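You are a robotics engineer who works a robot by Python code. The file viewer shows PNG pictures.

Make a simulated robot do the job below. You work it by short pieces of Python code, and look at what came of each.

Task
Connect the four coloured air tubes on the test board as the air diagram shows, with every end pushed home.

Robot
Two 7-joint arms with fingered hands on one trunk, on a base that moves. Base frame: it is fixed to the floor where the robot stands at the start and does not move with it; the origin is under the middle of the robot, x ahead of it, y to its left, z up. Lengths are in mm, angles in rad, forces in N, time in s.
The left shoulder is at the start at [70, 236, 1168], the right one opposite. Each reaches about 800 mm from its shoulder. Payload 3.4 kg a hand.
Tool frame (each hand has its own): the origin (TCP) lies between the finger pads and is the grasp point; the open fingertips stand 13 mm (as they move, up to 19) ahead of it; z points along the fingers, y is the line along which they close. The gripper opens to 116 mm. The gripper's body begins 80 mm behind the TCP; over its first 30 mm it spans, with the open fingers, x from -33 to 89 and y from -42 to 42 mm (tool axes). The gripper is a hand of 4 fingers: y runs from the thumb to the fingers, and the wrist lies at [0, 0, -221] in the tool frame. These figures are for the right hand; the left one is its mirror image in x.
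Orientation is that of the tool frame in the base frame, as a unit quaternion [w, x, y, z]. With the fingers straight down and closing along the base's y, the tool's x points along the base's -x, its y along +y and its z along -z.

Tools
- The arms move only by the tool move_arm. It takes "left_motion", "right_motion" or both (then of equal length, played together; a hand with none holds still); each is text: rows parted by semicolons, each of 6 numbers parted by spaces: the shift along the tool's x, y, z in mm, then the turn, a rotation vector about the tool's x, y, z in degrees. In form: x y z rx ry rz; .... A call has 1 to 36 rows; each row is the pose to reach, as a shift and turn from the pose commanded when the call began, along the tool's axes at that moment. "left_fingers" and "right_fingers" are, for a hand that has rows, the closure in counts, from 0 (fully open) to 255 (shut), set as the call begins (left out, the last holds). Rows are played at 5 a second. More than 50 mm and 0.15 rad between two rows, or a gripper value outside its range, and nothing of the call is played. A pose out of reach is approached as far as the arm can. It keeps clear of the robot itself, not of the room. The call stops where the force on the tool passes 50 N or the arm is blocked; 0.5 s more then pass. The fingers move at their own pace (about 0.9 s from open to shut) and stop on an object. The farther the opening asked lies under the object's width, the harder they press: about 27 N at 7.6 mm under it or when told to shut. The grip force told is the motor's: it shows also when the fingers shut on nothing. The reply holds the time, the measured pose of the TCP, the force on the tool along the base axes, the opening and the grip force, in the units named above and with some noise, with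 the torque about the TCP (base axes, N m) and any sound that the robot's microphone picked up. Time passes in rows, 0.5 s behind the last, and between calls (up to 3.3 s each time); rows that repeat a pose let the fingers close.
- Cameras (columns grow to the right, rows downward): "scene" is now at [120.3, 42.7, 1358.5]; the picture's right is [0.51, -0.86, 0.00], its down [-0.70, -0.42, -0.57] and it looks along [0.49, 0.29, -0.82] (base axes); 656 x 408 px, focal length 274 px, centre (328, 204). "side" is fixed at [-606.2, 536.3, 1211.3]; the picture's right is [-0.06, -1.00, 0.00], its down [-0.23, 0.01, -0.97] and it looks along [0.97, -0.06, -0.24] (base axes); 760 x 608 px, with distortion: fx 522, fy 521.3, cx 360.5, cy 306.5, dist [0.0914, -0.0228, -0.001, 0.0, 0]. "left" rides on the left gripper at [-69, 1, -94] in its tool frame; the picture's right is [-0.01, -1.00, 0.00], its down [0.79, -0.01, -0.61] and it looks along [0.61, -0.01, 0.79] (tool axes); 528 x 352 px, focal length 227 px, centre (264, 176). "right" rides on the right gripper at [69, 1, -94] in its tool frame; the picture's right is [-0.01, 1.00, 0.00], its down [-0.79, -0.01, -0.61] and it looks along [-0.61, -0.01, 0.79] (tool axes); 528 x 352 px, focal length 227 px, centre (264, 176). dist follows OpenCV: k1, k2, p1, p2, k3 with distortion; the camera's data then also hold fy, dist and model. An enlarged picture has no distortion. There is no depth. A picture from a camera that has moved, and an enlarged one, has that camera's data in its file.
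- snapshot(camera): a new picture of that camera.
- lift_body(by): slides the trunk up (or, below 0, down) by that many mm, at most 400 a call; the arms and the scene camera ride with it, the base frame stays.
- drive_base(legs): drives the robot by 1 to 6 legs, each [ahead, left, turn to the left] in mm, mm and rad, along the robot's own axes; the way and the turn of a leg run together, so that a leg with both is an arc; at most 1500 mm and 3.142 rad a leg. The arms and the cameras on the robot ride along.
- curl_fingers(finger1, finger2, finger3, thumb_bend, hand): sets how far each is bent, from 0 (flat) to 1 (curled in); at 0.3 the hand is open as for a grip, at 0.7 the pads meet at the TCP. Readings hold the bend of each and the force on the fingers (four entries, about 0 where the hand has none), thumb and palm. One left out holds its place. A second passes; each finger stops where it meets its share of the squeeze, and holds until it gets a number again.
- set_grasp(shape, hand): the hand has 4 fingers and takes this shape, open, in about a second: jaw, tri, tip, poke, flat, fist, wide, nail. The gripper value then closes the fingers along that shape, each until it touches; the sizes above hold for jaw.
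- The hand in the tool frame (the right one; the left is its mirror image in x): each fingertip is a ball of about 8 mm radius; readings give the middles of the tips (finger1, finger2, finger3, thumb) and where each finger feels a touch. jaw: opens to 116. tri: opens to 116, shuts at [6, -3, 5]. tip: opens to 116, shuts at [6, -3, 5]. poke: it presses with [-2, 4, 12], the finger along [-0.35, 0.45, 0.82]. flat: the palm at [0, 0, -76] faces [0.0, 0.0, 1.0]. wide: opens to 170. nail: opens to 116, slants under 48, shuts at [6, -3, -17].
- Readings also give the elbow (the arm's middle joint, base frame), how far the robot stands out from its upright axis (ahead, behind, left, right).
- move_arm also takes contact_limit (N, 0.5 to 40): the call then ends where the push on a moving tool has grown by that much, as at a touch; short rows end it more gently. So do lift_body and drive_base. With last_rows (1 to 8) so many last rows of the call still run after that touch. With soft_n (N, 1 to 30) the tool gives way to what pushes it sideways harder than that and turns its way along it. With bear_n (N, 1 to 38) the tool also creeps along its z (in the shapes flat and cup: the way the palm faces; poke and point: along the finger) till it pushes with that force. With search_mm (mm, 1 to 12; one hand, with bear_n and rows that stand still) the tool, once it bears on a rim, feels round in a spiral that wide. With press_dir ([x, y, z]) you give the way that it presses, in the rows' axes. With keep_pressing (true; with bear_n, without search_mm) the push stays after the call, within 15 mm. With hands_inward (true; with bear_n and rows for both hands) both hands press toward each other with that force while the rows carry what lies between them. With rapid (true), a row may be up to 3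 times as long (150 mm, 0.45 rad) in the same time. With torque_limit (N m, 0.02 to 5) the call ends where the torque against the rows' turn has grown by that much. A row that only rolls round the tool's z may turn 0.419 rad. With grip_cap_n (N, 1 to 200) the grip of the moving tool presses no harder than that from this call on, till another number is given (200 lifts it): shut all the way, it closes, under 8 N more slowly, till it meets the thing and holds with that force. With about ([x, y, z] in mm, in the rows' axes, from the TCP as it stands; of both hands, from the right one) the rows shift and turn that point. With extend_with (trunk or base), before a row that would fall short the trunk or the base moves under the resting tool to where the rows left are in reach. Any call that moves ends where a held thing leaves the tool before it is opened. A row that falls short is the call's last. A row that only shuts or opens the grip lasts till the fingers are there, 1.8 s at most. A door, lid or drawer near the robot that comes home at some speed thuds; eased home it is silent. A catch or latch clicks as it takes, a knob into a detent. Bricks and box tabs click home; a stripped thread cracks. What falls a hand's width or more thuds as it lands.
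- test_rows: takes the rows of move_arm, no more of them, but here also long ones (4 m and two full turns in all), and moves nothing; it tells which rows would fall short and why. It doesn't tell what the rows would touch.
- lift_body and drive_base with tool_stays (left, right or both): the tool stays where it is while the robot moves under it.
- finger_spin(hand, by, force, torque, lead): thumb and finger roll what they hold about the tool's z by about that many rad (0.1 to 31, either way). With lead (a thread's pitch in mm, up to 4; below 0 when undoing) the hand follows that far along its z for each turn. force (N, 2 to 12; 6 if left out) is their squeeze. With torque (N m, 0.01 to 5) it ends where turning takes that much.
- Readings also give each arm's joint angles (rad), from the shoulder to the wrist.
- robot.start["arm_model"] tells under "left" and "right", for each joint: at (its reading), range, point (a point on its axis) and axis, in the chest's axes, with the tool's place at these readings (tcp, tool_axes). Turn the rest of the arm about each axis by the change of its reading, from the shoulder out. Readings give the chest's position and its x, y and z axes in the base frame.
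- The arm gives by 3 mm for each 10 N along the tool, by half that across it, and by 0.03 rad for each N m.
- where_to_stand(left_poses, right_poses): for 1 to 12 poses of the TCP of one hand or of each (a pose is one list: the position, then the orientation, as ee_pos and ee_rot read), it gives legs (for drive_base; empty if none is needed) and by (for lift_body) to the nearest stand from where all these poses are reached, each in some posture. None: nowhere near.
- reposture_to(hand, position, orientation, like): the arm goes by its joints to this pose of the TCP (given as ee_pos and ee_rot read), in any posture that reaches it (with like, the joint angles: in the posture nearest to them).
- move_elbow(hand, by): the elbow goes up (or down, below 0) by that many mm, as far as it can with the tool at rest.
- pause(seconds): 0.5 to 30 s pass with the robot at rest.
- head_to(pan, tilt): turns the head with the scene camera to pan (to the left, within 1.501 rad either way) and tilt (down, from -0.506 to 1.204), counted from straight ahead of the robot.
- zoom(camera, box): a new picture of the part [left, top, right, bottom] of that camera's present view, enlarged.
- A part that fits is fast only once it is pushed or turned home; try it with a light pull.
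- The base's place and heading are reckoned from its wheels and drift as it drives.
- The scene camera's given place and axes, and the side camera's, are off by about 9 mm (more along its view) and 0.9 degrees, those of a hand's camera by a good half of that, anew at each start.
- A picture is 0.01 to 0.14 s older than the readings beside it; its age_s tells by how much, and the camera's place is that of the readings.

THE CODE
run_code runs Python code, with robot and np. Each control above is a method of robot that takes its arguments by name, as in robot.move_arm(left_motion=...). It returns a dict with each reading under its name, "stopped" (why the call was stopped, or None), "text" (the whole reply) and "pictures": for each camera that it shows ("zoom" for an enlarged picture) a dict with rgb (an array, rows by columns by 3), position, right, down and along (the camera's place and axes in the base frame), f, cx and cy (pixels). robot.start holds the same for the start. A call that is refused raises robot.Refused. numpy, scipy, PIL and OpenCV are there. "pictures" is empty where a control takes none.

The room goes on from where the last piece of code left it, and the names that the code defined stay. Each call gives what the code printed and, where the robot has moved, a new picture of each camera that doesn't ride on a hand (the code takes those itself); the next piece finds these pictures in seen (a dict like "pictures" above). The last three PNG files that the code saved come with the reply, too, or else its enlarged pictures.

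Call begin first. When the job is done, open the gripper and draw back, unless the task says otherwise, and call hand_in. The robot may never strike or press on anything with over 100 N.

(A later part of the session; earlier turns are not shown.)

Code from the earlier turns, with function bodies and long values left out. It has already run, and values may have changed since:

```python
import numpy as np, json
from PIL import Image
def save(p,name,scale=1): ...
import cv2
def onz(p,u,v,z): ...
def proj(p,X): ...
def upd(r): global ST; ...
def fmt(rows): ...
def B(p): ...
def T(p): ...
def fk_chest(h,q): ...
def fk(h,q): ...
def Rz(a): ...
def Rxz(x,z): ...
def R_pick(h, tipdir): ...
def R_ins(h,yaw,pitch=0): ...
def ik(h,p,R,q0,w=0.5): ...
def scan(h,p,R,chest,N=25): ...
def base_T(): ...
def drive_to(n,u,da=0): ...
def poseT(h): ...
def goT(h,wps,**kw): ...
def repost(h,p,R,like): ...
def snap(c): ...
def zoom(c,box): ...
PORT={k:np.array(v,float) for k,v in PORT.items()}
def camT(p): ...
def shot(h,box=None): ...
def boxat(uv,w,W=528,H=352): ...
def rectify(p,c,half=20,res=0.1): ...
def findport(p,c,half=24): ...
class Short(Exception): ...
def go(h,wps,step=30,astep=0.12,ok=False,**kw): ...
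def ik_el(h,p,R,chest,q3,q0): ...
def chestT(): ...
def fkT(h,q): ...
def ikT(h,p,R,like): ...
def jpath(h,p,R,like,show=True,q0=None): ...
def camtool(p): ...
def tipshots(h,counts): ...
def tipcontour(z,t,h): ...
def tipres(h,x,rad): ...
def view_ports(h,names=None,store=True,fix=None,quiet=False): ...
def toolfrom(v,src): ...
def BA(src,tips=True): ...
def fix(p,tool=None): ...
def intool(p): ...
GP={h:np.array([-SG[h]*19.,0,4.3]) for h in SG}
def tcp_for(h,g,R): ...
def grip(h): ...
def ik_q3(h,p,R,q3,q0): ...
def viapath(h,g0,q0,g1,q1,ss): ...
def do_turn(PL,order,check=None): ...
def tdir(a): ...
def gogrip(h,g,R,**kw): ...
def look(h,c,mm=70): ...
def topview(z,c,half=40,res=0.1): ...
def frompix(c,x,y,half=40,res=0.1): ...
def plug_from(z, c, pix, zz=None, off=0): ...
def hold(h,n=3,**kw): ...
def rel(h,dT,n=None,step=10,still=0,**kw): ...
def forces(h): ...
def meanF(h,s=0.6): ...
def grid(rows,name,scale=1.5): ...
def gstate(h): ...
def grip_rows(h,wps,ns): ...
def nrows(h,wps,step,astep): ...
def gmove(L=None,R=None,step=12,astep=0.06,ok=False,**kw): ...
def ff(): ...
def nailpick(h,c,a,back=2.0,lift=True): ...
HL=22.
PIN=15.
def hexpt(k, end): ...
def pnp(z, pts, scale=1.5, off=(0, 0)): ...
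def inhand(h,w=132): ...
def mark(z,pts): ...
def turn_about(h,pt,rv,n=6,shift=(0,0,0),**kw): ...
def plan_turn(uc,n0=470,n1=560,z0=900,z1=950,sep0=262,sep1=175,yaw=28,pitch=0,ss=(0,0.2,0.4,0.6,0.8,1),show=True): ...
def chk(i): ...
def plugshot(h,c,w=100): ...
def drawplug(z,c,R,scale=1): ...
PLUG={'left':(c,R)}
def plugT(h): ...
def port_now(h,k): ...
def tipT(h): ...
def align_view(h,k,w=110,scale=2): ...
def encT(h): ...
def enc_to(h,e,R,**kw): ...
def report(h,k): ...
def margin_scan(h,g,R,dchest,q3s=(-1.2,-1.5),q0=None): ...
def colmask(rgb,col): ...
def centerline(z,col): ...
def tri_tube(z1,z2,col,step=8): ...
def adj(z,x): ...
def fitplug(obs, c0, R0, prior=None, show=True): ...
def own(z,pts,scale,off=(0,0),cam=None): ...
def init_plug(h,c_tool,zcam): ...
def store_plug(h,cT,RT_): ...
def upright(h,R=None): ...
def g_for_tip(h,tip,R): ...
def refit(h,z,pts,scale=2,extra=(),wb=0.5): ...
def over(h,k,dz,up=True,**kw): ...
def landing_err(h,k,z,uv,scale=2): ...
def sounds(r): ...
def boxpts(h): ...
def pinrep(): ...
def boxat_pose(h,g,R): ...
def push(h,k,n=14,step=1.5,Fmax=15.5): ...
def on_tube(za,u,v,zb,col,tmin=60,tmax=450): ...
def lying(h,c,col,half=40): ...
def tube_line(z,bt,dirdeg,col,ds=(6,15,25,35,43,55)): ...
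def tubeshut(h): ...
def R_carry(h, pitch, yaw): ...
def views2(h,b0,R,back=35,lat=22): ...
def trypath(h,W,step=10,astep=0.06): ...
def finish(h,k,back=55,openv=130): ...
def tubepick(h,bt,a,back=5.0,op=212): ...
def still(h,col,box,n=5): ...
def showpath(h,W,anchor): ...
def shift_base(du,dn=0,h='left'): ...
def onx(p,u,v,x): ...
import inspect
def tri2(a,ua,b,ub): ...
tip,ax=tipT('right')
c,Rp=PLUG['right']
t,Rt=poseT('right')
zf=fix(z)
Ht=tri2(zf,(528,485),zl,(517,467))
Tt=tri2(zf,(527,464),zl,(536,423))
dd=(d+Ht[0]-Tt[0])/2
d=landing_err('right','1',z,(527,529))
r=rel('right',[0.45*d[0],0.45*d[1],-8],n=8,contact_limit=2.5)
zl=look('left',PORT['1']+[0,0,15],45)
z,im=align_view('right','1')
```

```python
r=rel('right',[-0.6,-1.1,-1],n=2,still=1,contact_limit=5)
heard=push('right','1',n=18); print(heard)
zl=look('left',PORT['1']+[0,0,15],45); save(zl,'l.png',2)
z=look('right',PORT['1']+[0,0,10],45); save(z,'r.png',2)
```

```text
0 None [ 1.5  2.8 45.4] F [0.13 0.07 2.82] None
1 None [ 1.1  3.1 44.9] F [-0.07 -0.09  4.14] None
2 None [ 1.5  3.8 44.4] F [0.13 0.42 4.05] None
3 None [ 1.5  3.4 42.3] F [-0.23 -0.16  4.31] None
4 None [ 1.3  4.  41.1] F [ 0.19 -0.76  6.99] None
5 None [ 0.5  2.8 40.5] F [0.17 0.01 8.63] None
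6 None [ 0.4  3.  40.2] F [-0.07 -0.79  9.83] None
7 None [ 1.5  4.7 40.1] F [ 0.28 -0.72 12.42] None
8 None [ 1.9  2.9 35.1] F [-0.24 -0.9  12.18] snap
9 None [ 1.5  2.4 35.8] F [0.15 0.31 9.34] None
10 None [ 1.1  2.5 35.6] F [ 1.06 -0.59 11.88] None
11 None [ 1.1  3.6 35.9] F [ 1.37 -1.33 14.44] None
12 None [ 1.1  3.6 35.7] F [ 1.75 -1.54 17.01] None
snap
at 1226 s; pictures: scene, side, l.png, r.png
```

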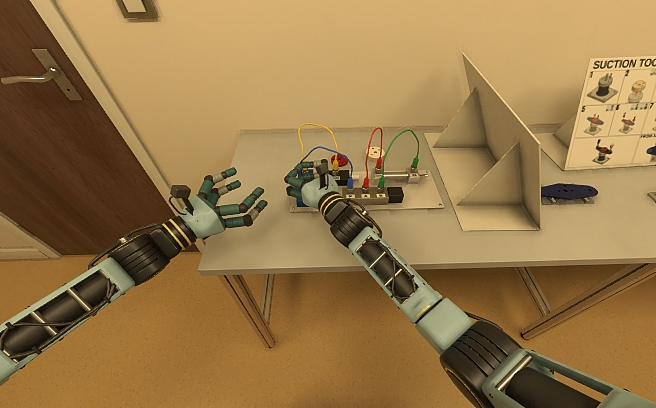

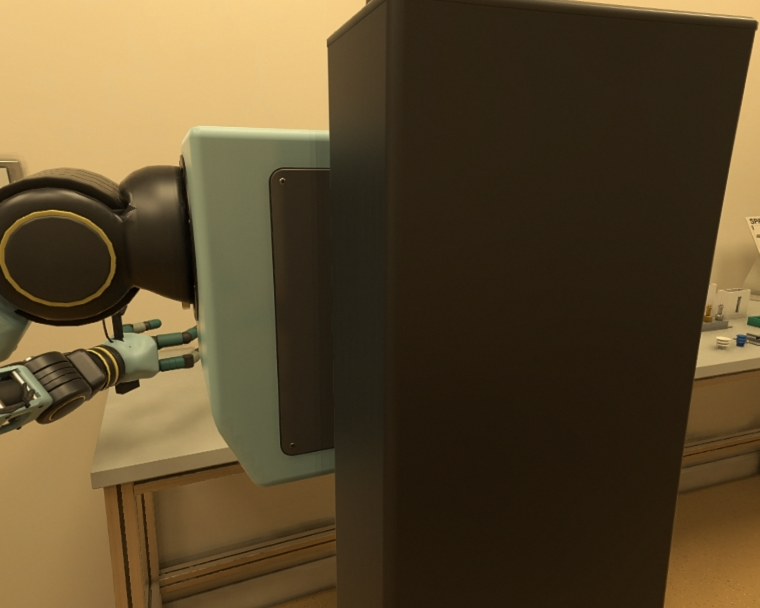

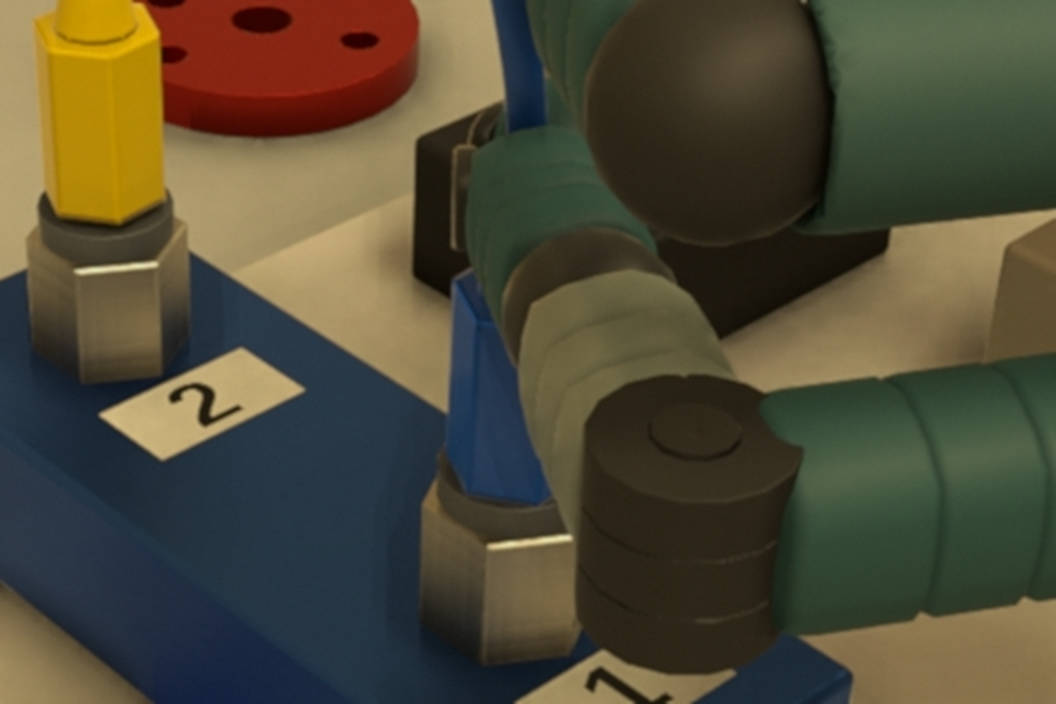

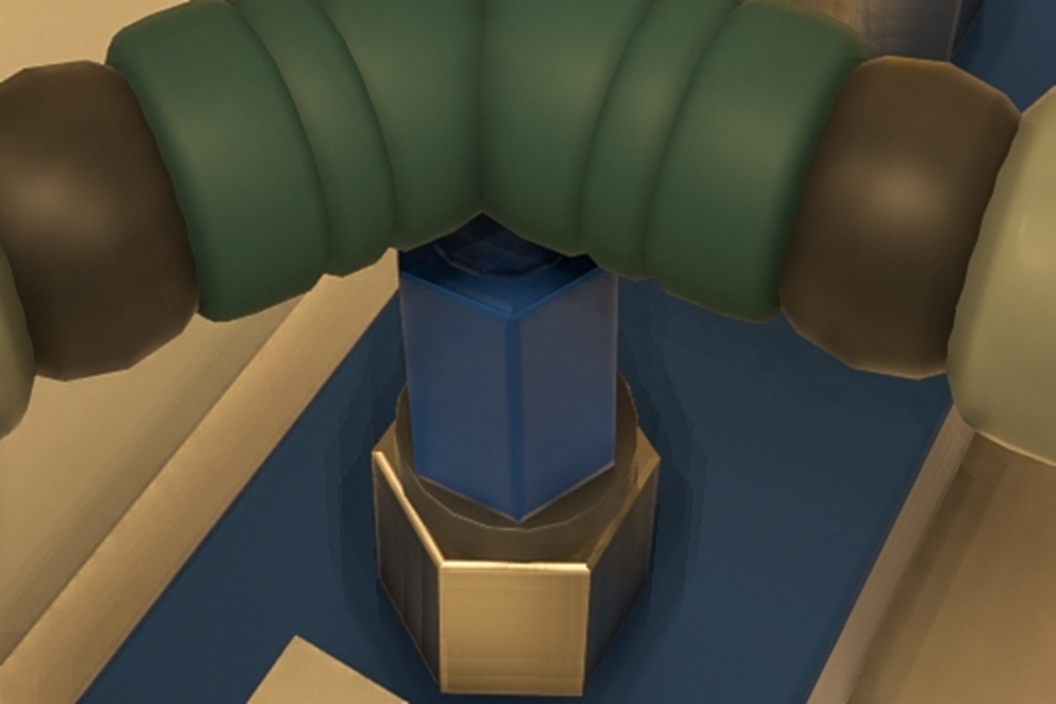

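```python
a,b=finish('right','1',openv=160,back=65)
save(a,'a.png',2); save(b,'r.png',2)
p=shot('left'); save(p,'l.png',2)
```

```text
ease [ 0.43 -0.5   2.51]
pull [ 1.7  3.3 37.4] [-0.04 -0.87 -5.96]
back None
at 1236 s; pictures: scene, side, a.png, r.png, l.png
```

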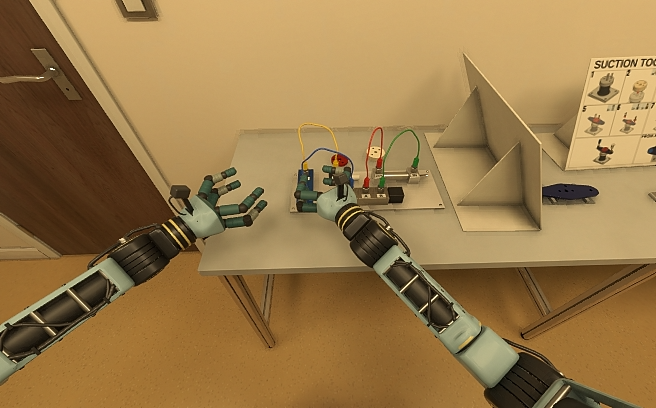

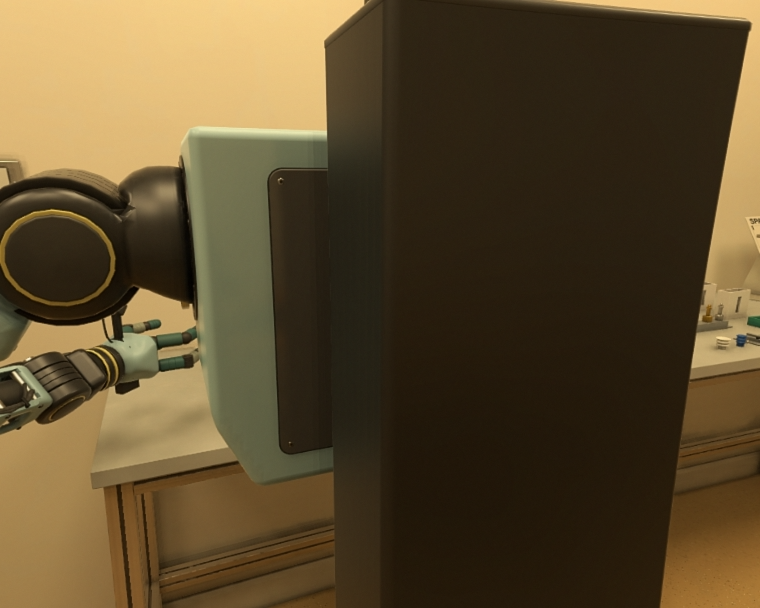

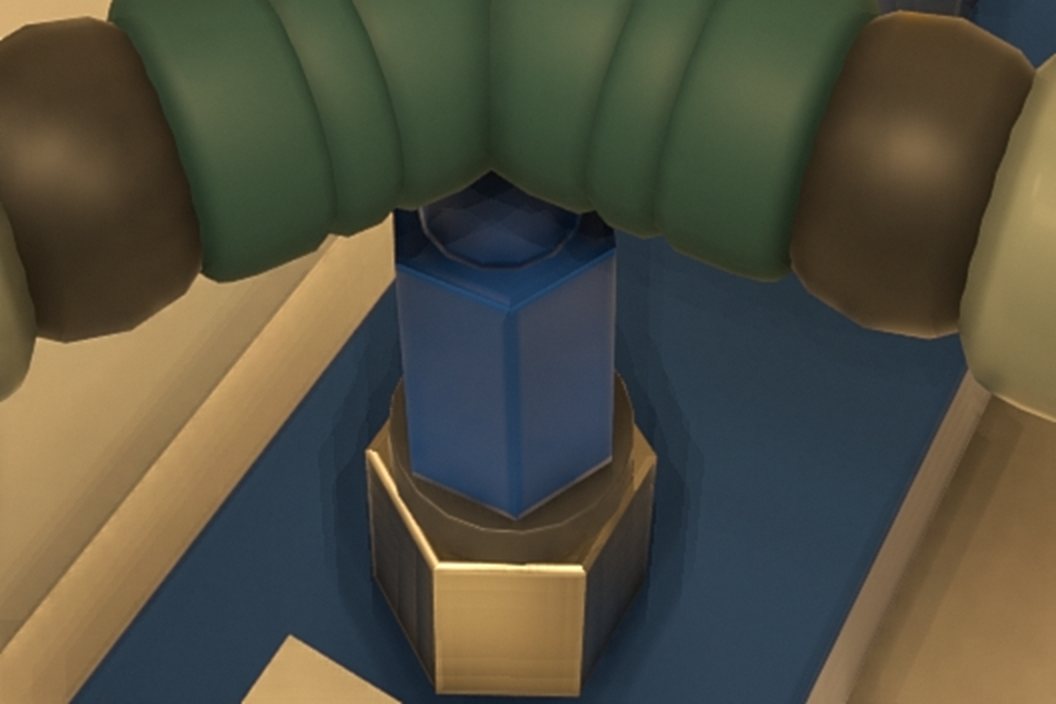

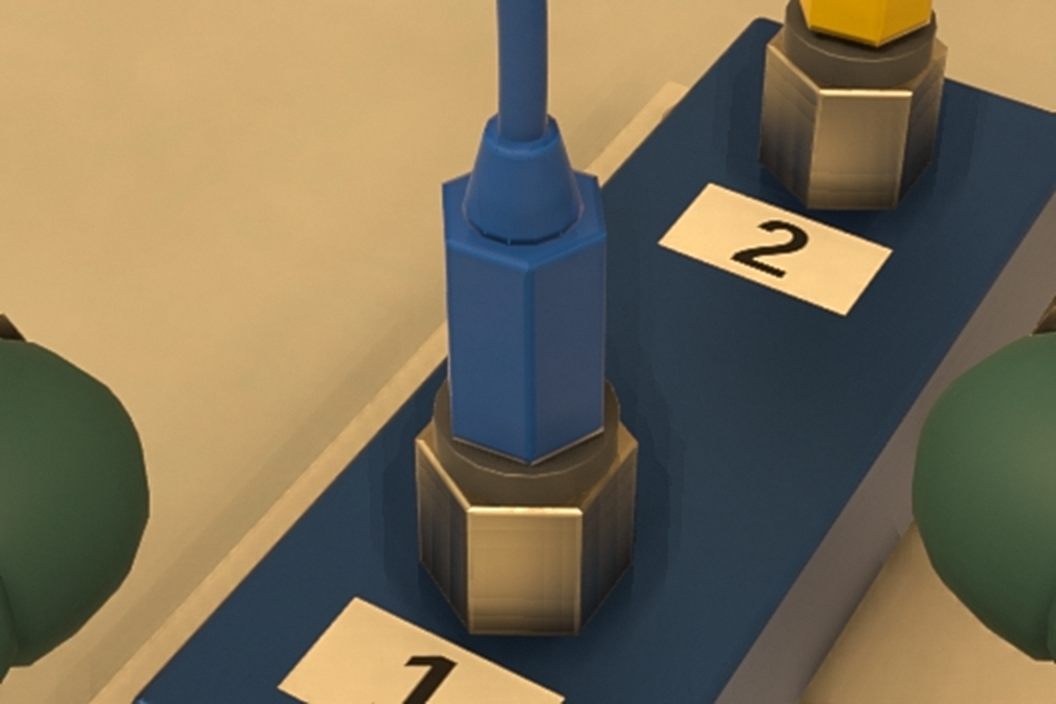

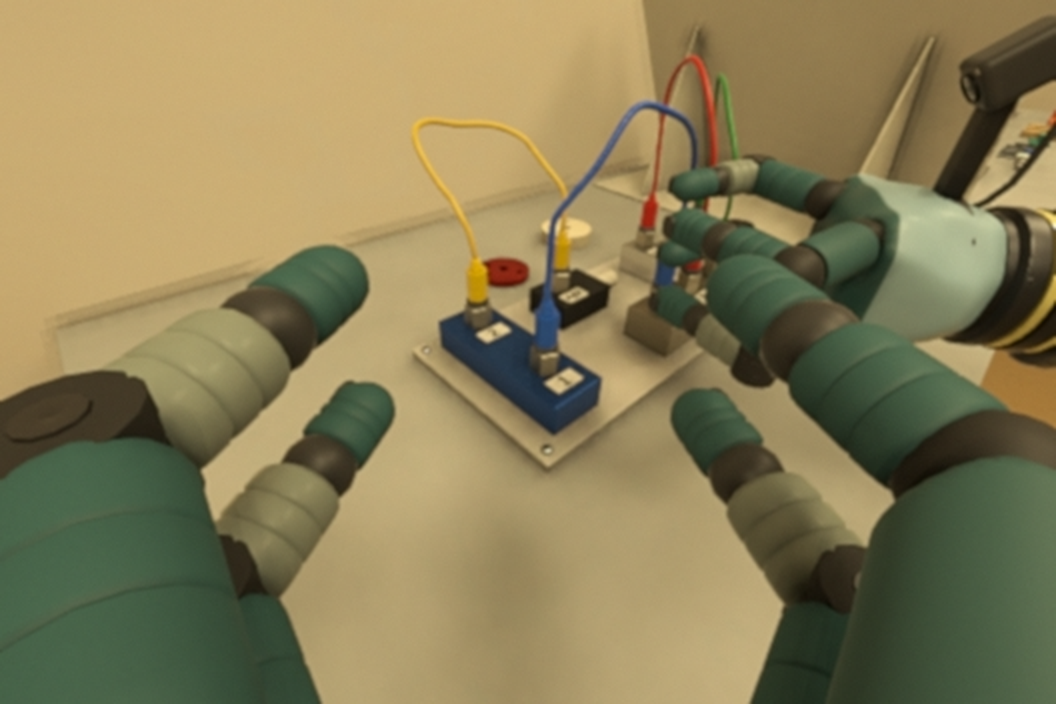

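```python
Ri=R_ins('right',20,0)
r=gmove(R=[([450,515,920],R_ins('right',30,2)),([430,410,905],Ri)],step=10,right_fingers=60)
p=shot('right'); save(p,'r.png',2)
tiles=[]
for k in ['1','2','AIR','P','A','B','OUT','IN']:
    zz=look('right',PORT[k]+[0,0,2],38)
    u,v=proj(zz,PORT[k]+[0,0,2]); 
    im=cv2.resize(zz['rgb'],None,fx=2,fy=2,interpolation=cv2.INTER_CUBIC)
    u=int(np.clip(u*2,160,im.shape[1]-160)); v=int(np.clip(v*2,230,im.shape[0]-230))
    t=im[v-230:v+230,u-160:u+160].copy(); cv2.putText(t,k,(5,30),cv2.FONT_HERSHEY_SIMPLEX,1,(255,255,255),2); tiles.append(t)
Image.fromarray(np.vstack([np.hstack(tiles[:4]),np.hstack(tiles[4:])])).save('t.png')
```

```text
at 1240 s; pictures: scene, side, r.png, t.png
```

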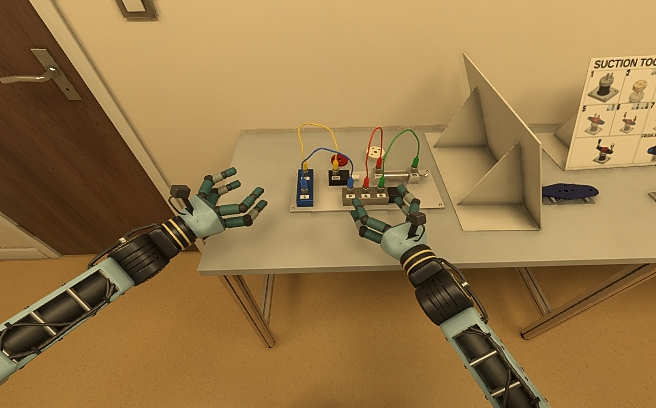

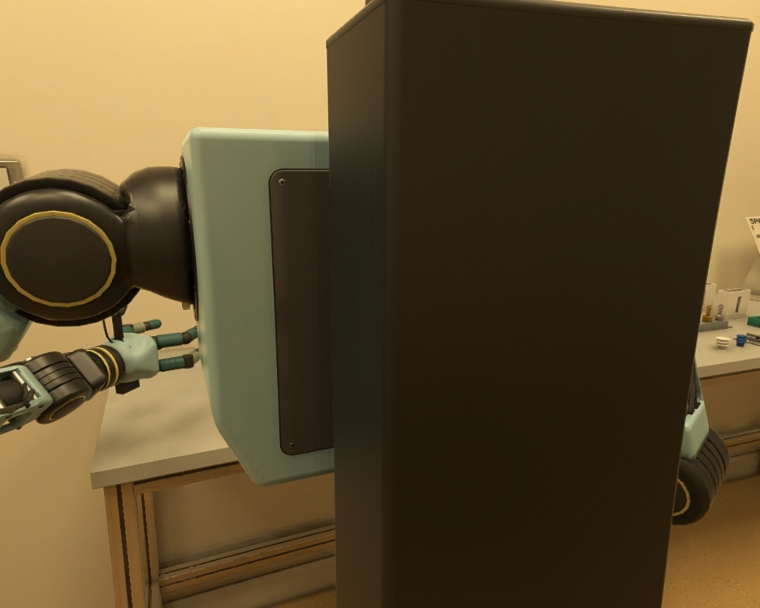

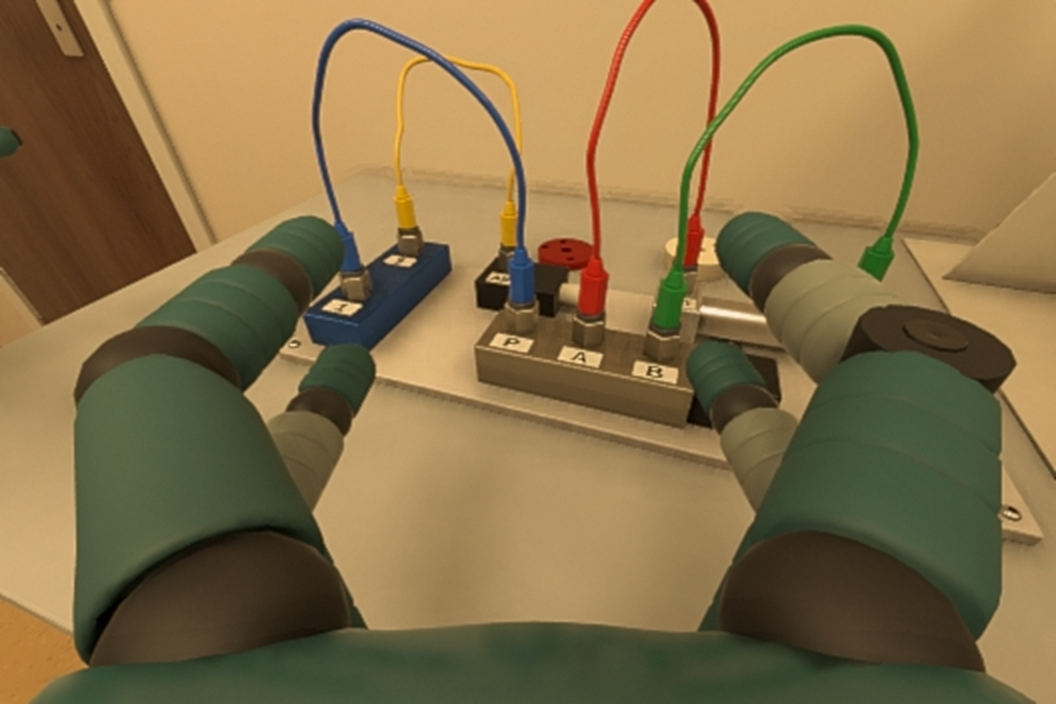

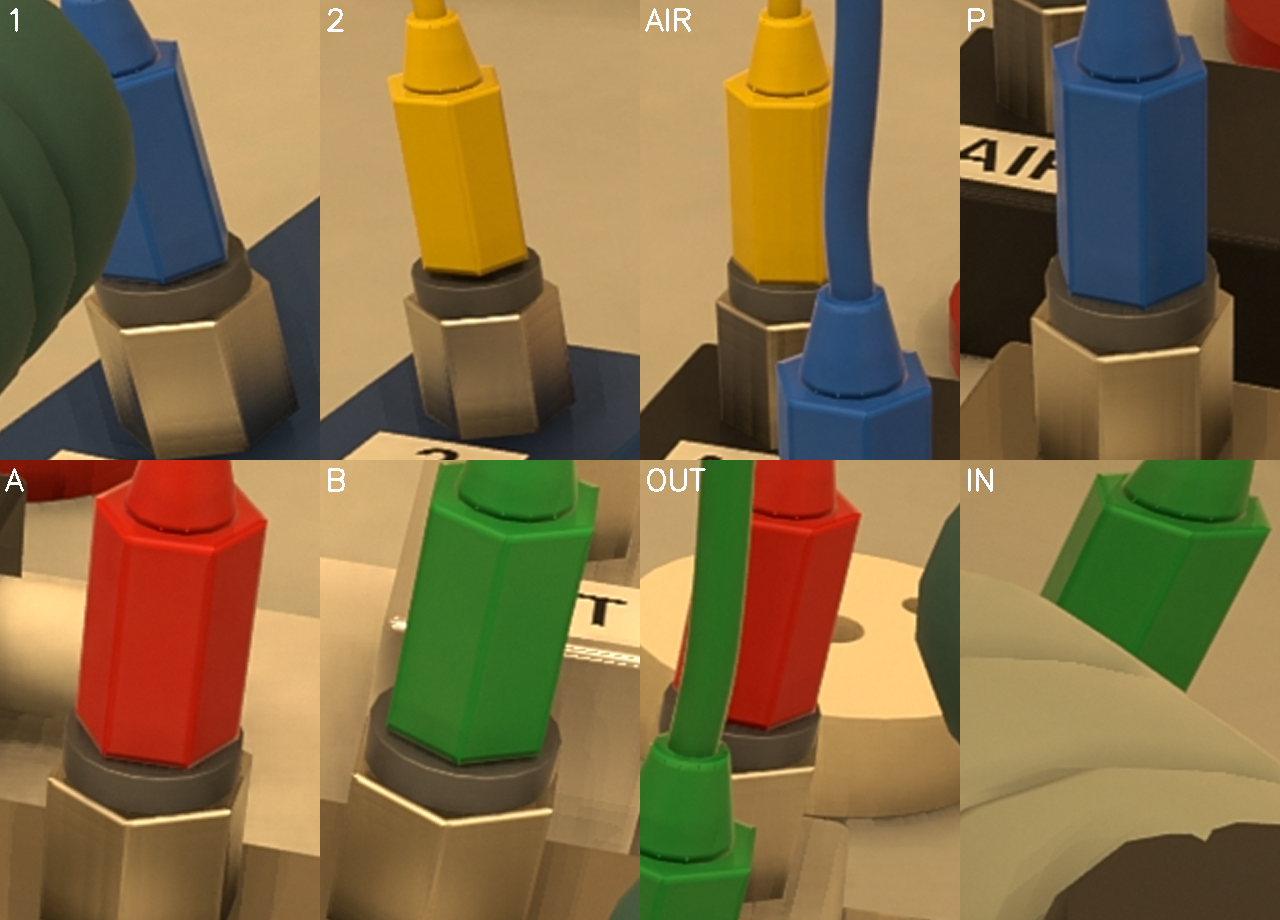

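```python
print(HL,PIN)
WL=[([500,700,915],R_ins('left',-48,0)),([560,680,885],R_ins('left',-52,0))]
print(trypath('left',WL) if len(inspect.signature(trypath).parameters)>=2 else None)
```

```text
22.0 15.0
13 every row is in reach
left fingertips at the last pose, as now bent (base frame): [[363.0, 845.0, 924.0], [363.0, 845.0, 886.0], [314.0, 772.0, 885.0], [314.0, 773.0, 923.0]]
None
at 1240 s; pictures: scene, side
```

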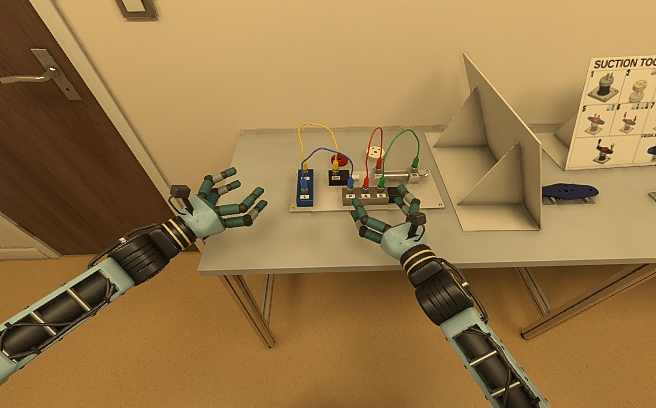

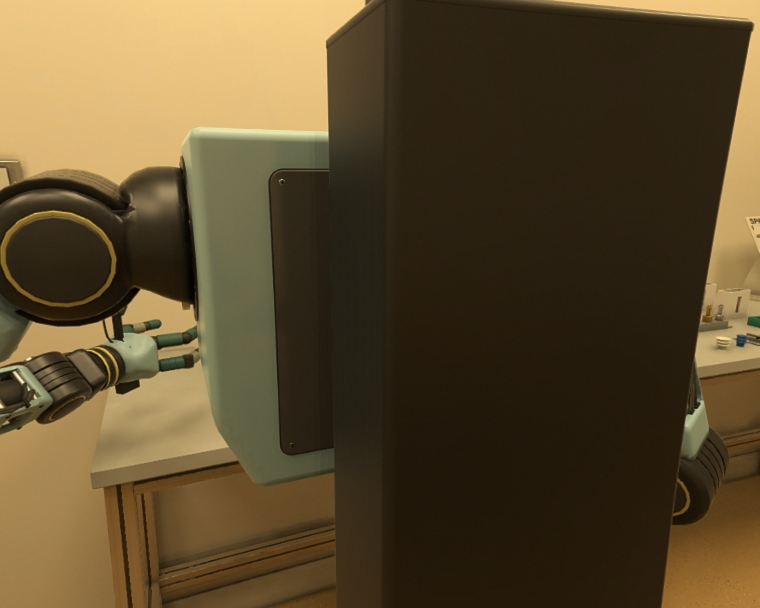

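```python
r=gmove(L=WL,step=10)
r=gmove(R=[([470,340,900],R_ins('right',3,0))],step=10)
def seat(h,k,mm=25):
    zz=look(h,PORT[k]+[0,0,2],mm)
    u,v=proj(zz,PORT[k]+[0,0,2]); s=2
    im=cv2.resize(zz['rgb'],None,fx=s,fy=s,interpolation=cv2.INTER_CUBIC)
    u=int(np.clip(u*s,200,im.shape[1]-200)); v=int(np.clip(v*s,260,im.shape[0]-260))
    t=im[v-260:v+260,u-200:u+200].copy(); cv2.putText(t,k,(5,30),cv2.FONT_HERSHEY_SIMPLEX,1,(255,255,255),2)
    return t,zz,(u-200,v-260)
SE={k:seat(h,k) for h,k in [('left','2'),('left','1'),('left','AIR'),('right','IN'),('right','OUT'),('right','B')]}
tl=[v[0] for v in SE.values()]
Image.fromarray(np.vstack([np.hstack(tl[:3]),np.hstack(tl[3:])])).save('t.png')
p=shot('left'); save(p,'l.png',2)
p=shot('right'); save(p,'r.png',2)
```

```text
at 1246 s; pictures: scene, side, t.png, l.png, r.png
```

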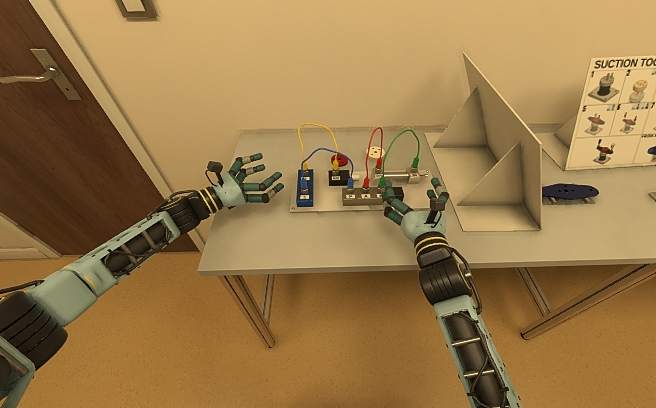

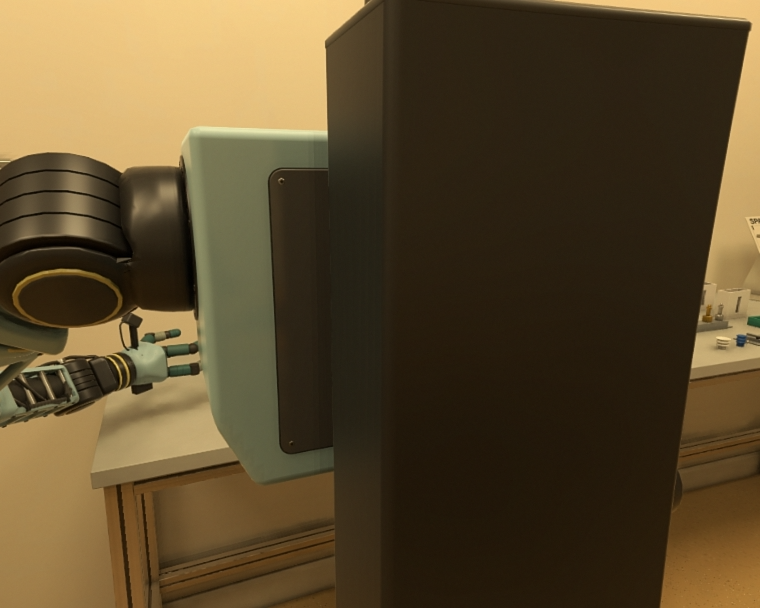

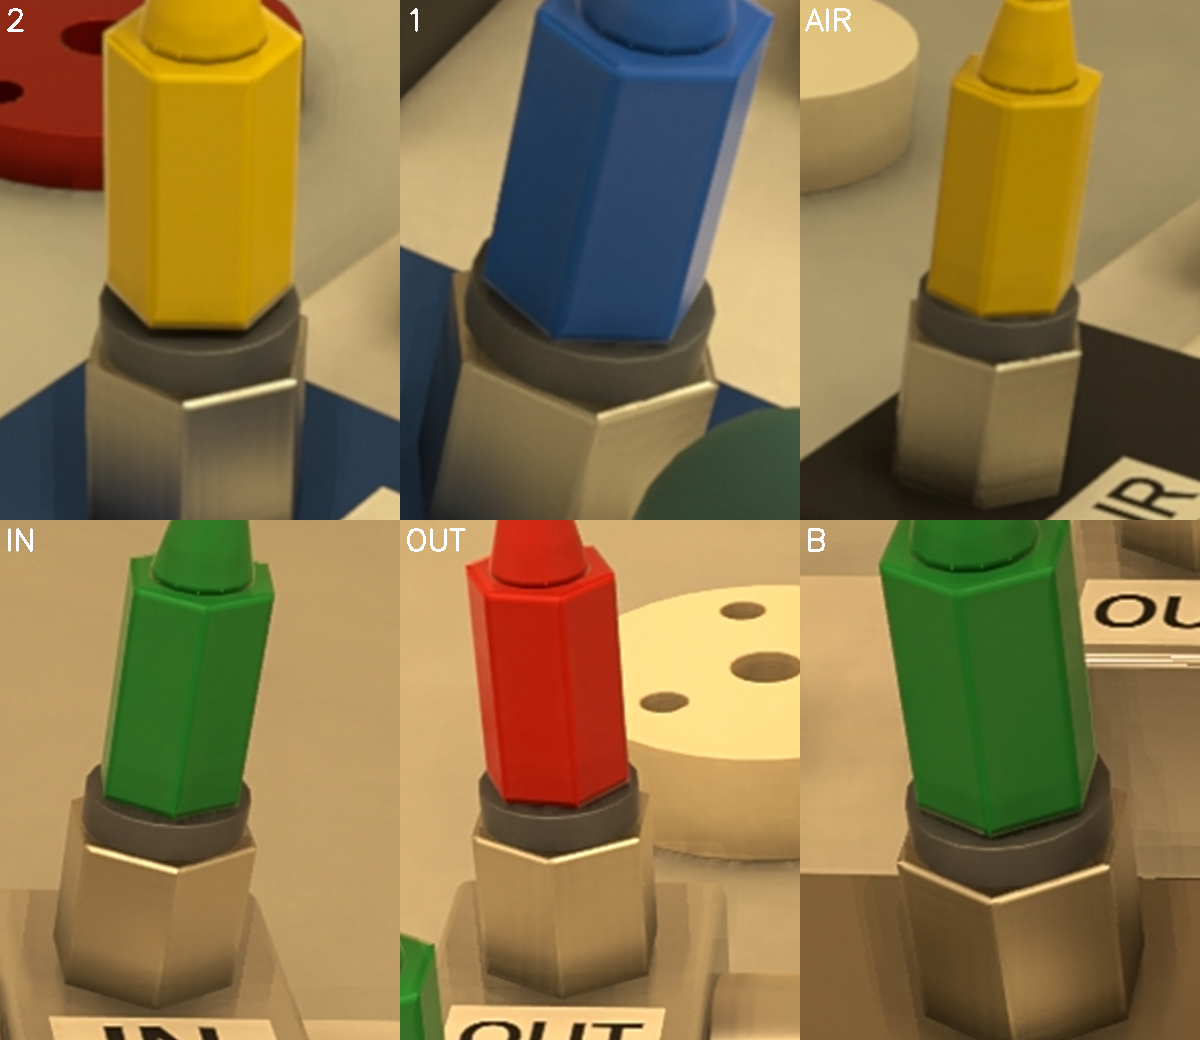

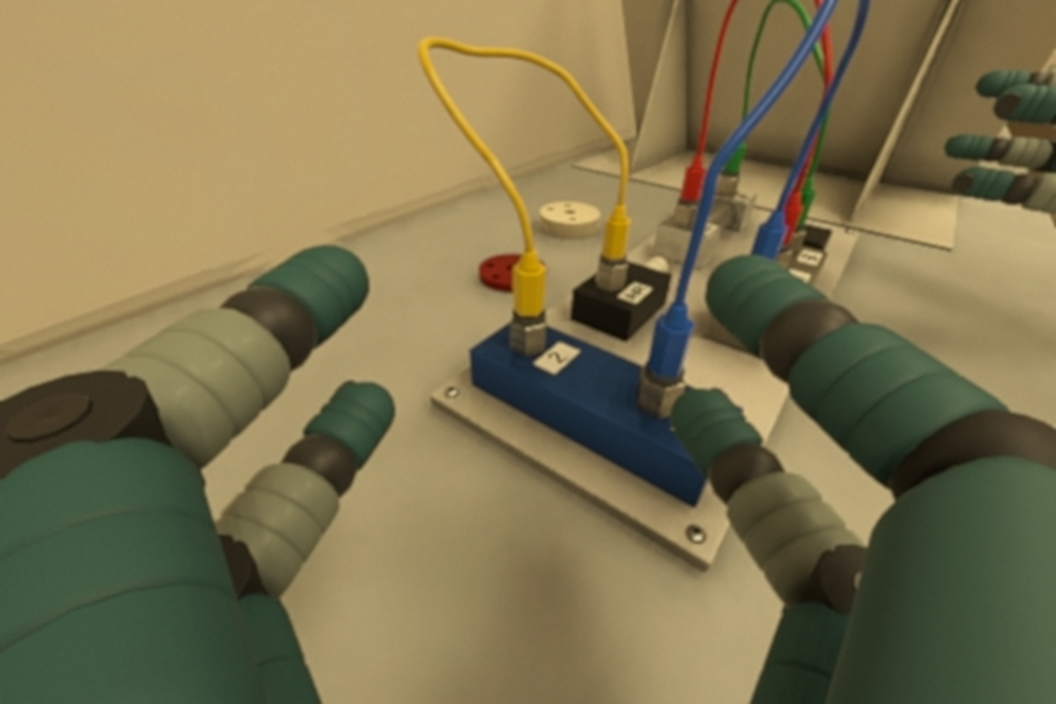

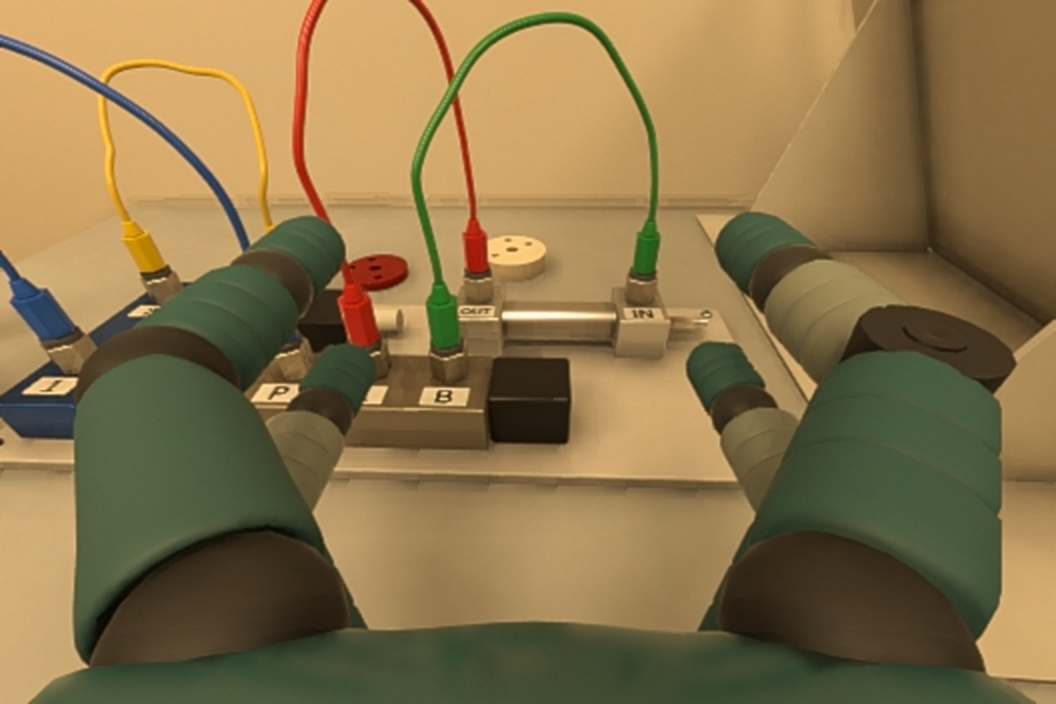

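```python
pl=fix(shot('left')); pr=fix(shot('right'))
zl=look('left',PORT['2']+[10,0,65],100); zr=look('right',PORT['2']+[10,0,65],110)
save(zl,'l.png',2); save(zr,'r.png',2)
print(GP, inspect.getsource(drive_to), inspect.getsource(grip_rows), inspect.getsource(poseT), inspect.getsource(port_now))
for yaw,pitch in [(-90,0),(-90,20),(-90,35),(-82,35),(-85,10),(-75,35)]:
    Rk=R_ins('left',yaw,pitch); g=PORT['2']+[0,0,37]-Rk@np.array([19.,0,0])
    print(yaw,pitch,g); trypath('left',[(g+[0,70,0],Rk),(g,Rk)])
```

```text
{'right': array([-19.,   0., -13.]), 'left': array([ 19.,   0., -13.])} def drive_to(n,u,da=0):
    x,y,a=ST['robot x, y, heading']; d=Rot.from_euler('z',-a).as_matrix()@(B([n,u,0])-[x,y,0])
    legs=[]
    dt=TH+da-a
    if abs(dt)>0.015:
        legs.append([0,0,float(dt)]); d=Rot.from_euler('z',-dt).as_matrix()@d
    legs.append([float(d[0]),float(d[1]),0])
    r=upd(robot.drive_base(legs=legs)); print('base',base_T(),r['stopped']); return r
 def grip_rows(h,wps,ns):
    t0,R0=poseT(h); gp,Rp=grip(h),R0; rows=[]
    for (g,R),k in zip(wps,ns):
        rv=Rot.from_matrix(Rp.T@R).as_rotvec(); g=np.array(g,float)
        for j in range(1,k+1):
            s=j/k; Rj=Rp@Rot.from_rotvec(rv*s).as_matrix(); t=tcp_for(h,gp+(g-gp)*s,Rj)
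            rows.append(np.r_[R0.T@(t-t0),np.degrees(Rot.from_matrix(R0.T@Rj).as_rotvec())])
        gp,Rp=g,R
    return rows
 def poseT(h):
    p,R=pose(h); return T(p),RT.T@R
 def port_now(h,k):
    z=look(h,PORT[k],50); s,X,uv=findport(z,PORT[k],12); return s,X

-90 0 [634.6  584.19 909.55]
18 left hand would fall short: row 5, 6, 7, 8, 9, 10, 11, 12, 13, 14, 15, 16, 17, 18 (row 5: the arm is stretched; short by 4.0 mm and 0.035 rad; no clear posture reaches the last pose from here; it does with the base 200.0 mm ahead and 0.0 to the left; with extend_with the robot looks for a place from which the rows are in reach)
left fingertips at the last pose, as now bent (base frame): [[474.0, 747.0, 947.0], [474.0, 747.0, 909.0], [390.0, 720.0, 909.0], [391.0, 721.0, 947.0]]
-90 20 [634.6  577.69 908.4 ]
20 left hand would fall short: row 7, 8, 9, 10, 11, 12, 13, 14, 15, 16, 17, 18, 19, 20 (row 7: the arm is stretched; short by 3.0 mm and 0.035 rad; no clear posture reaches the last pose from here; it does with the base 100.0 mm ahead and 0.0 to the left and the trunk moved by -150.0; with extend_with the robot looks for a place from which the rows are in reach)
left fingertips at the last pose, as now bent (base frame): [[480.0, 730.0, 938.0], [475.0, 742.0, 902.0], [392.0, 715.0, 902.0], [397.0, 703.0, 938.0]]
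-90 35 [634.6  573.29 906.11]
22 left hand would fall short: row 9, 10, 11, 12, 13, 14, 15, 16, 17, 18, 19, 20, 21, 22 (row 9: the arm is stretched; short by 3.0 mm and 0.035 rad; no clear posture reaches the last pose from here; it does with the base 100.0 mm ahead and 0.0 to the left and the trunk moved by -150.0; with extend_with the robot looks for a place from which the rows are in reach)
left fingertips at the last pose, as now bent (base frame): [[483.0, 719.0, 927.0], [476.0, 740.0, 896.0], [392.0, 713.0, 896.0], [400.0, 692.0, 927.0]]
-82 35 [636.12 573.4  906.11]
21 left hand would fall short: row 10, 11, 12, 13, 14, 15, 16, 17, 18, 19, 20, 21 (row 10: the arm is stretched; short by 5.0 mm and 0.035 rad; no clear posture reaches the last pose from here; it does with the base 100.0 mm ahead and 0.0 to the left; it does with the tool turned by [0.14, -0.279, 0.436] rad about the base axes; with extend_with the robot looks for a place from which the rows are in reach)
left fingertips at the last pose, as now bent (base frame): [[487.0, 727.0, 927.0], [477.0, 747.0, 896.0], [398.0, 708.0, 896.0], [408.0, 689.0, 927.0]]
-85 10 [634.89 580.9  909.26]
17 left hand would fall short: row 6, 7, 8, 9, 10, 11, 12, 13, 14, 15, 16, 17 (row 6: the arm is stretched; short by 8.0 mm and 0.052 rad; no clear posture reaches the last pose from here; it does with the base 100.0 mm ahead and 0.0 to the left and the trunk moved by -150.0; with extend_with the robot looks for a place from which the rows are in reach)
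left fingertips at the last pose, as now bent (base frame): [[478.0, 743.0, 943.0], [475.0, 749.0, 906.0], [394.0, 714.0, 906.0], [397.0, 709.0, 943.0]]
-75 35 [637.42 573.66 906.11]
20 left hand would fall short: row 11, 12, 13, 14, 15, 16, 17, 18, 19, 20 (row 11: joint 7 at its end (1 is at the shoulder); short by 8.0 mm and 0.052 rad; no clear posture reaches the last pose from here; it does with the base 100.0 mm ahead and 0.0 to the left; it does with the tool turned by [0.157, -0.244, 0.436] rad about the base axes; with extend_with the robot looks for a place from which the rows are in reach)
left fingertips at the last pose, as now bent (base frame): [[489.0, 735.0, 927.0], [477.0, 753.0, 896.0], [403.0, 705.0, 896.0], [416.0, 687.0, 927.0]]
at 1246 s; pictures: scene, side, l.png, r.png
```

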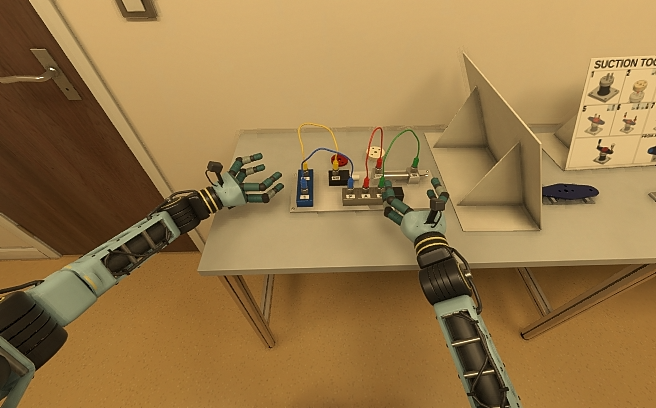

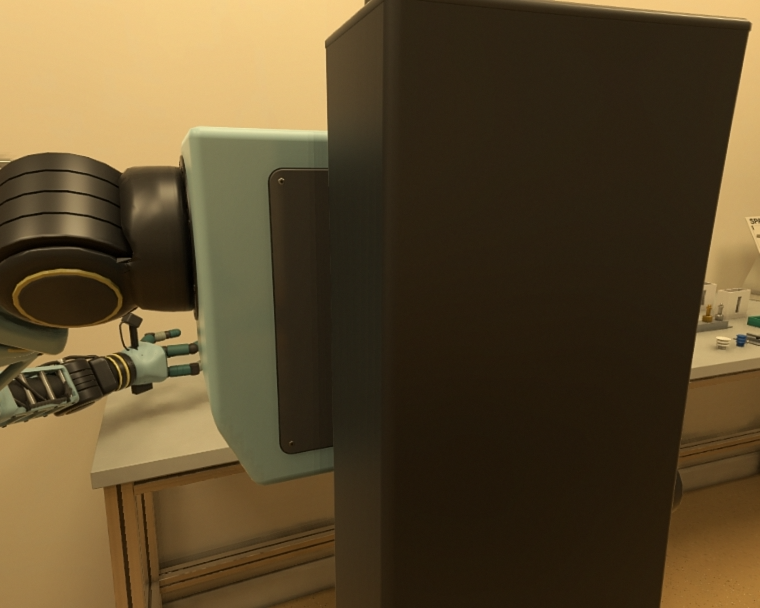

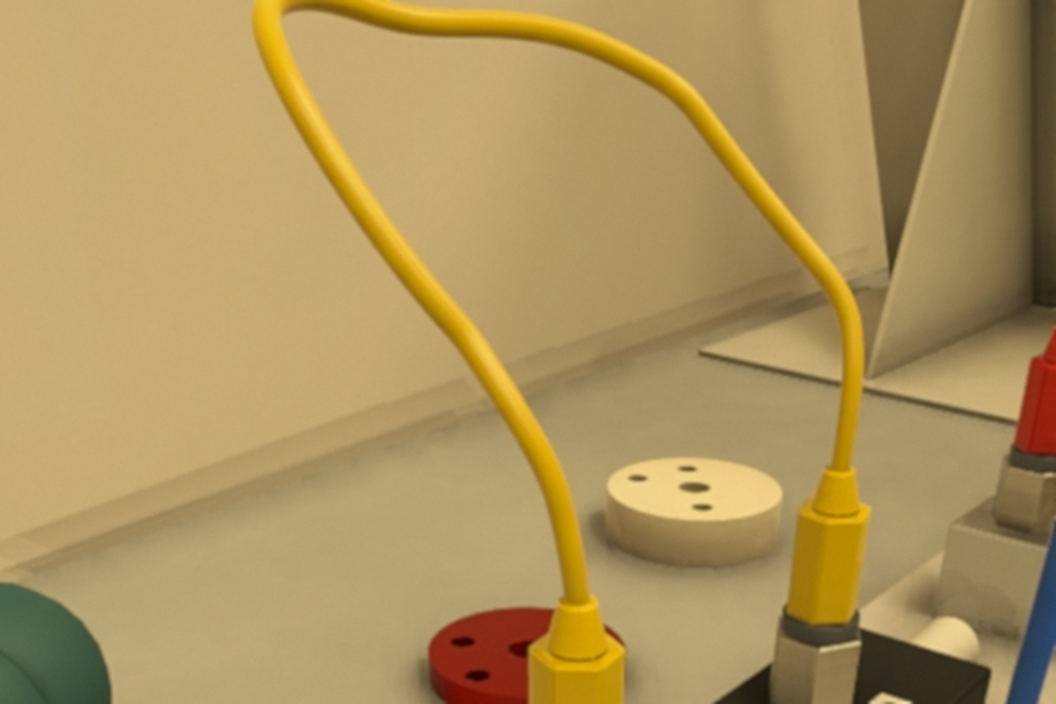

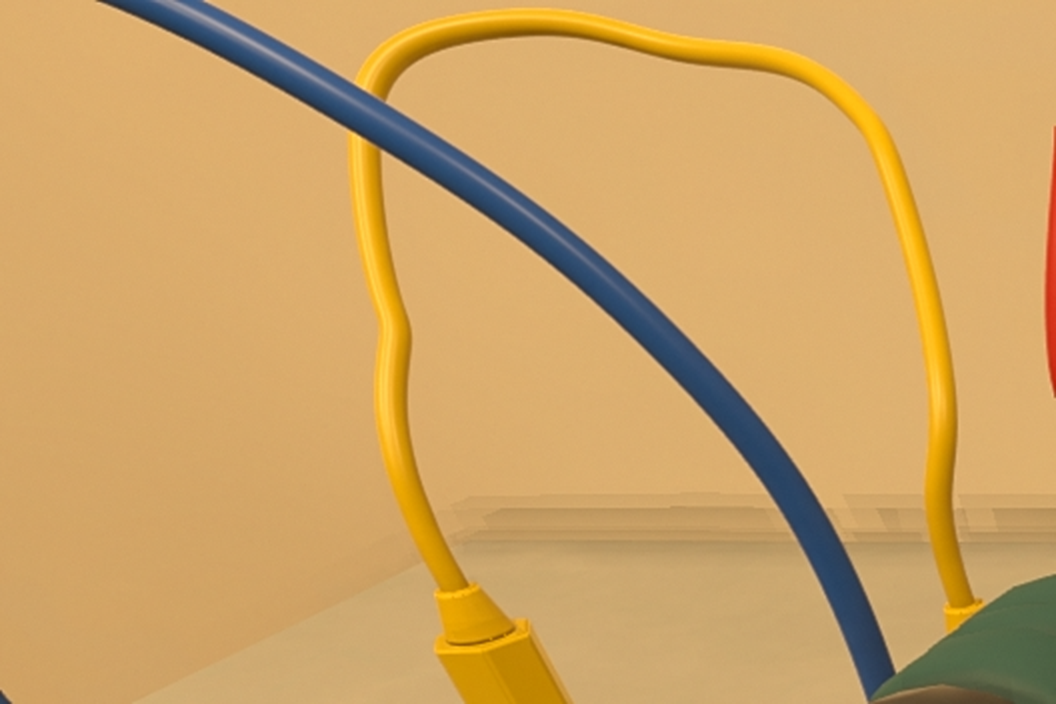

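```python
def dens(P,n=200):
    P=np.array(P,float); s=np.r_[0,np.cumsum(np.linalg.norm(np.diff(P,axis=0),axis=1))]; t=np.linspace(0,s[-1],n)
    return np.c_[np.interp(t,s,P[:,0]),np.interp(t,s,P[:,1])]
A=[(577,600),(565,520),(540,450),(500,385),(455,325),(400,260),(350,190),(300,115),(270,40)]
Bp=dens([(455,590),(415,520),(392,420),(395,335),(378,270),(365,180),(372,90),(420,42),(530,22)])
for a in A:
    res=[tri2(zl,a,zr,b) for b in Bp]; e=[np.linalg.norm(x-y) for x,y in res]; i=int(np.argmin(e)); print(a,Bp[i].round(),((res[i][0]+res[i][1])/2).round(1),round(e[i],1))
r=upd(robot.pause(seconds=0.5)); print(r['text'])
ps=shot('scene')
for uv in [(200,271),(400,268),(640,262),(240,130),(420,127)]: print(uv,onz(ps,*uv,800).round())
print(base_T())
```

```text
(577, 600) [455. 590.] [635.1 584.2 883.7] 0.3
(565, 520) [413. 513.] [636.7 585.3 896.1] 0.2
(540, 450) [397. 442.] [641.1 585.9 905.8] 0.1
(500, 385) [394. 376.] [647.7 586.9 914.1] 0.2
(455, 325) [390. 317.] [654.4 588.6 921.4] 0.0
(400, 260) [375. 252.] [661.3 591.9 929.4] 0.1
(350, 190) [366. 186.] [668.  594.1 937.7] 0.2
(300, 115) [370. 120.] [675.8 594.9 946. ] 0.1
(270, 40) [405.  57.] [684.4 591.2 953.9] 0.0
time_s: 1246.6
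left_ee_pos: [335.4, 811.6, 904.8]
left_ee_rot: [0.678, 0.211, 0.673, -0.207]
left_contact_force: [0.2, 0.7, -0.7]
left_mean force: [-0.33, 0.29, 0.06]
left_moment: [0.0, -0.01, 0.0]
left_gripper_width: 70.5
left_finger_force: 0.1
left_shape: nail
left_bend: [0.46, 0.46, 0.46, 0.48]
left_finger forces: [0.0, 0.0, 0.0, 0.0, 0.0, 0.0]
left_fingertips: [[-18.7, 43.7, 3.4], [18.6, 44.6, 2.8], [19.1, -43.3, 3.5], [-19.1, -43.4, 2.9]]
left_joint angles: [0.717, 0.73, -1.019, 1.178, -0.089, 0.628, 2.602]
left_elbow: [-136.0, 920.9, 1007.5]
right_ee_pos: [359.3, 470.7, 918.5]
right_ee_rot: [-0.128, 0.696, 0.127, 0.695]
right_contact_force: [0.4, 0.7, 0.0]
right_mean force: [-0.12, 0.23, 0.15]
right_moment: [0.0, -0.05, 0.02]
right_gripper_width: 87.8
right_finger_force: 0.0
right_shape: nail
right_bend: [0.4, 0.39, 0.39, 0.39]
right_finger forces: [0.0, 0.1, 0.0, 0.1, 0.0, 0.1]
right_fingertips: [[18.0, 52.4, 5.0], [-19.2, 53.1, 3.6], [-19.0, -53.2, 3.7], [18.7, -52.2, 5.1]]
right_joint angles: [-0.229, 0.068, -0.176, 1.998, -0.621, -0.234, 2.206]
right_elbow: [-116.6, 245.7, 890.8]
trunk travel left (down, up): [-670.0, 270.0]
robot x, y, heading: [-227.7, 472.7, 0.312]
stands out: [688.0, 263.0, 473.0, 301.0]
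chest position: [-224.0, 472.7, 1162.2]
chest axes: [[0.9517, 0.307, -0.0022], [-0.307, 0.9517, -0.0006], [0.0019, 0.0012, 1.0]]
head pan, tilt: [0.0, 0.85]
(200, 271) [358. 808. 800.]
(400, 268) [367. 357. 800.]
(640, 262) [ 384. -199.  800.]
(240, 130) [911. 837. 800.]
(420, 127) [932. 188. 800.]
(array([-72.65, 519.63]), 0.0020000000000000018)
at 1247 s; pictures: scene, side
```

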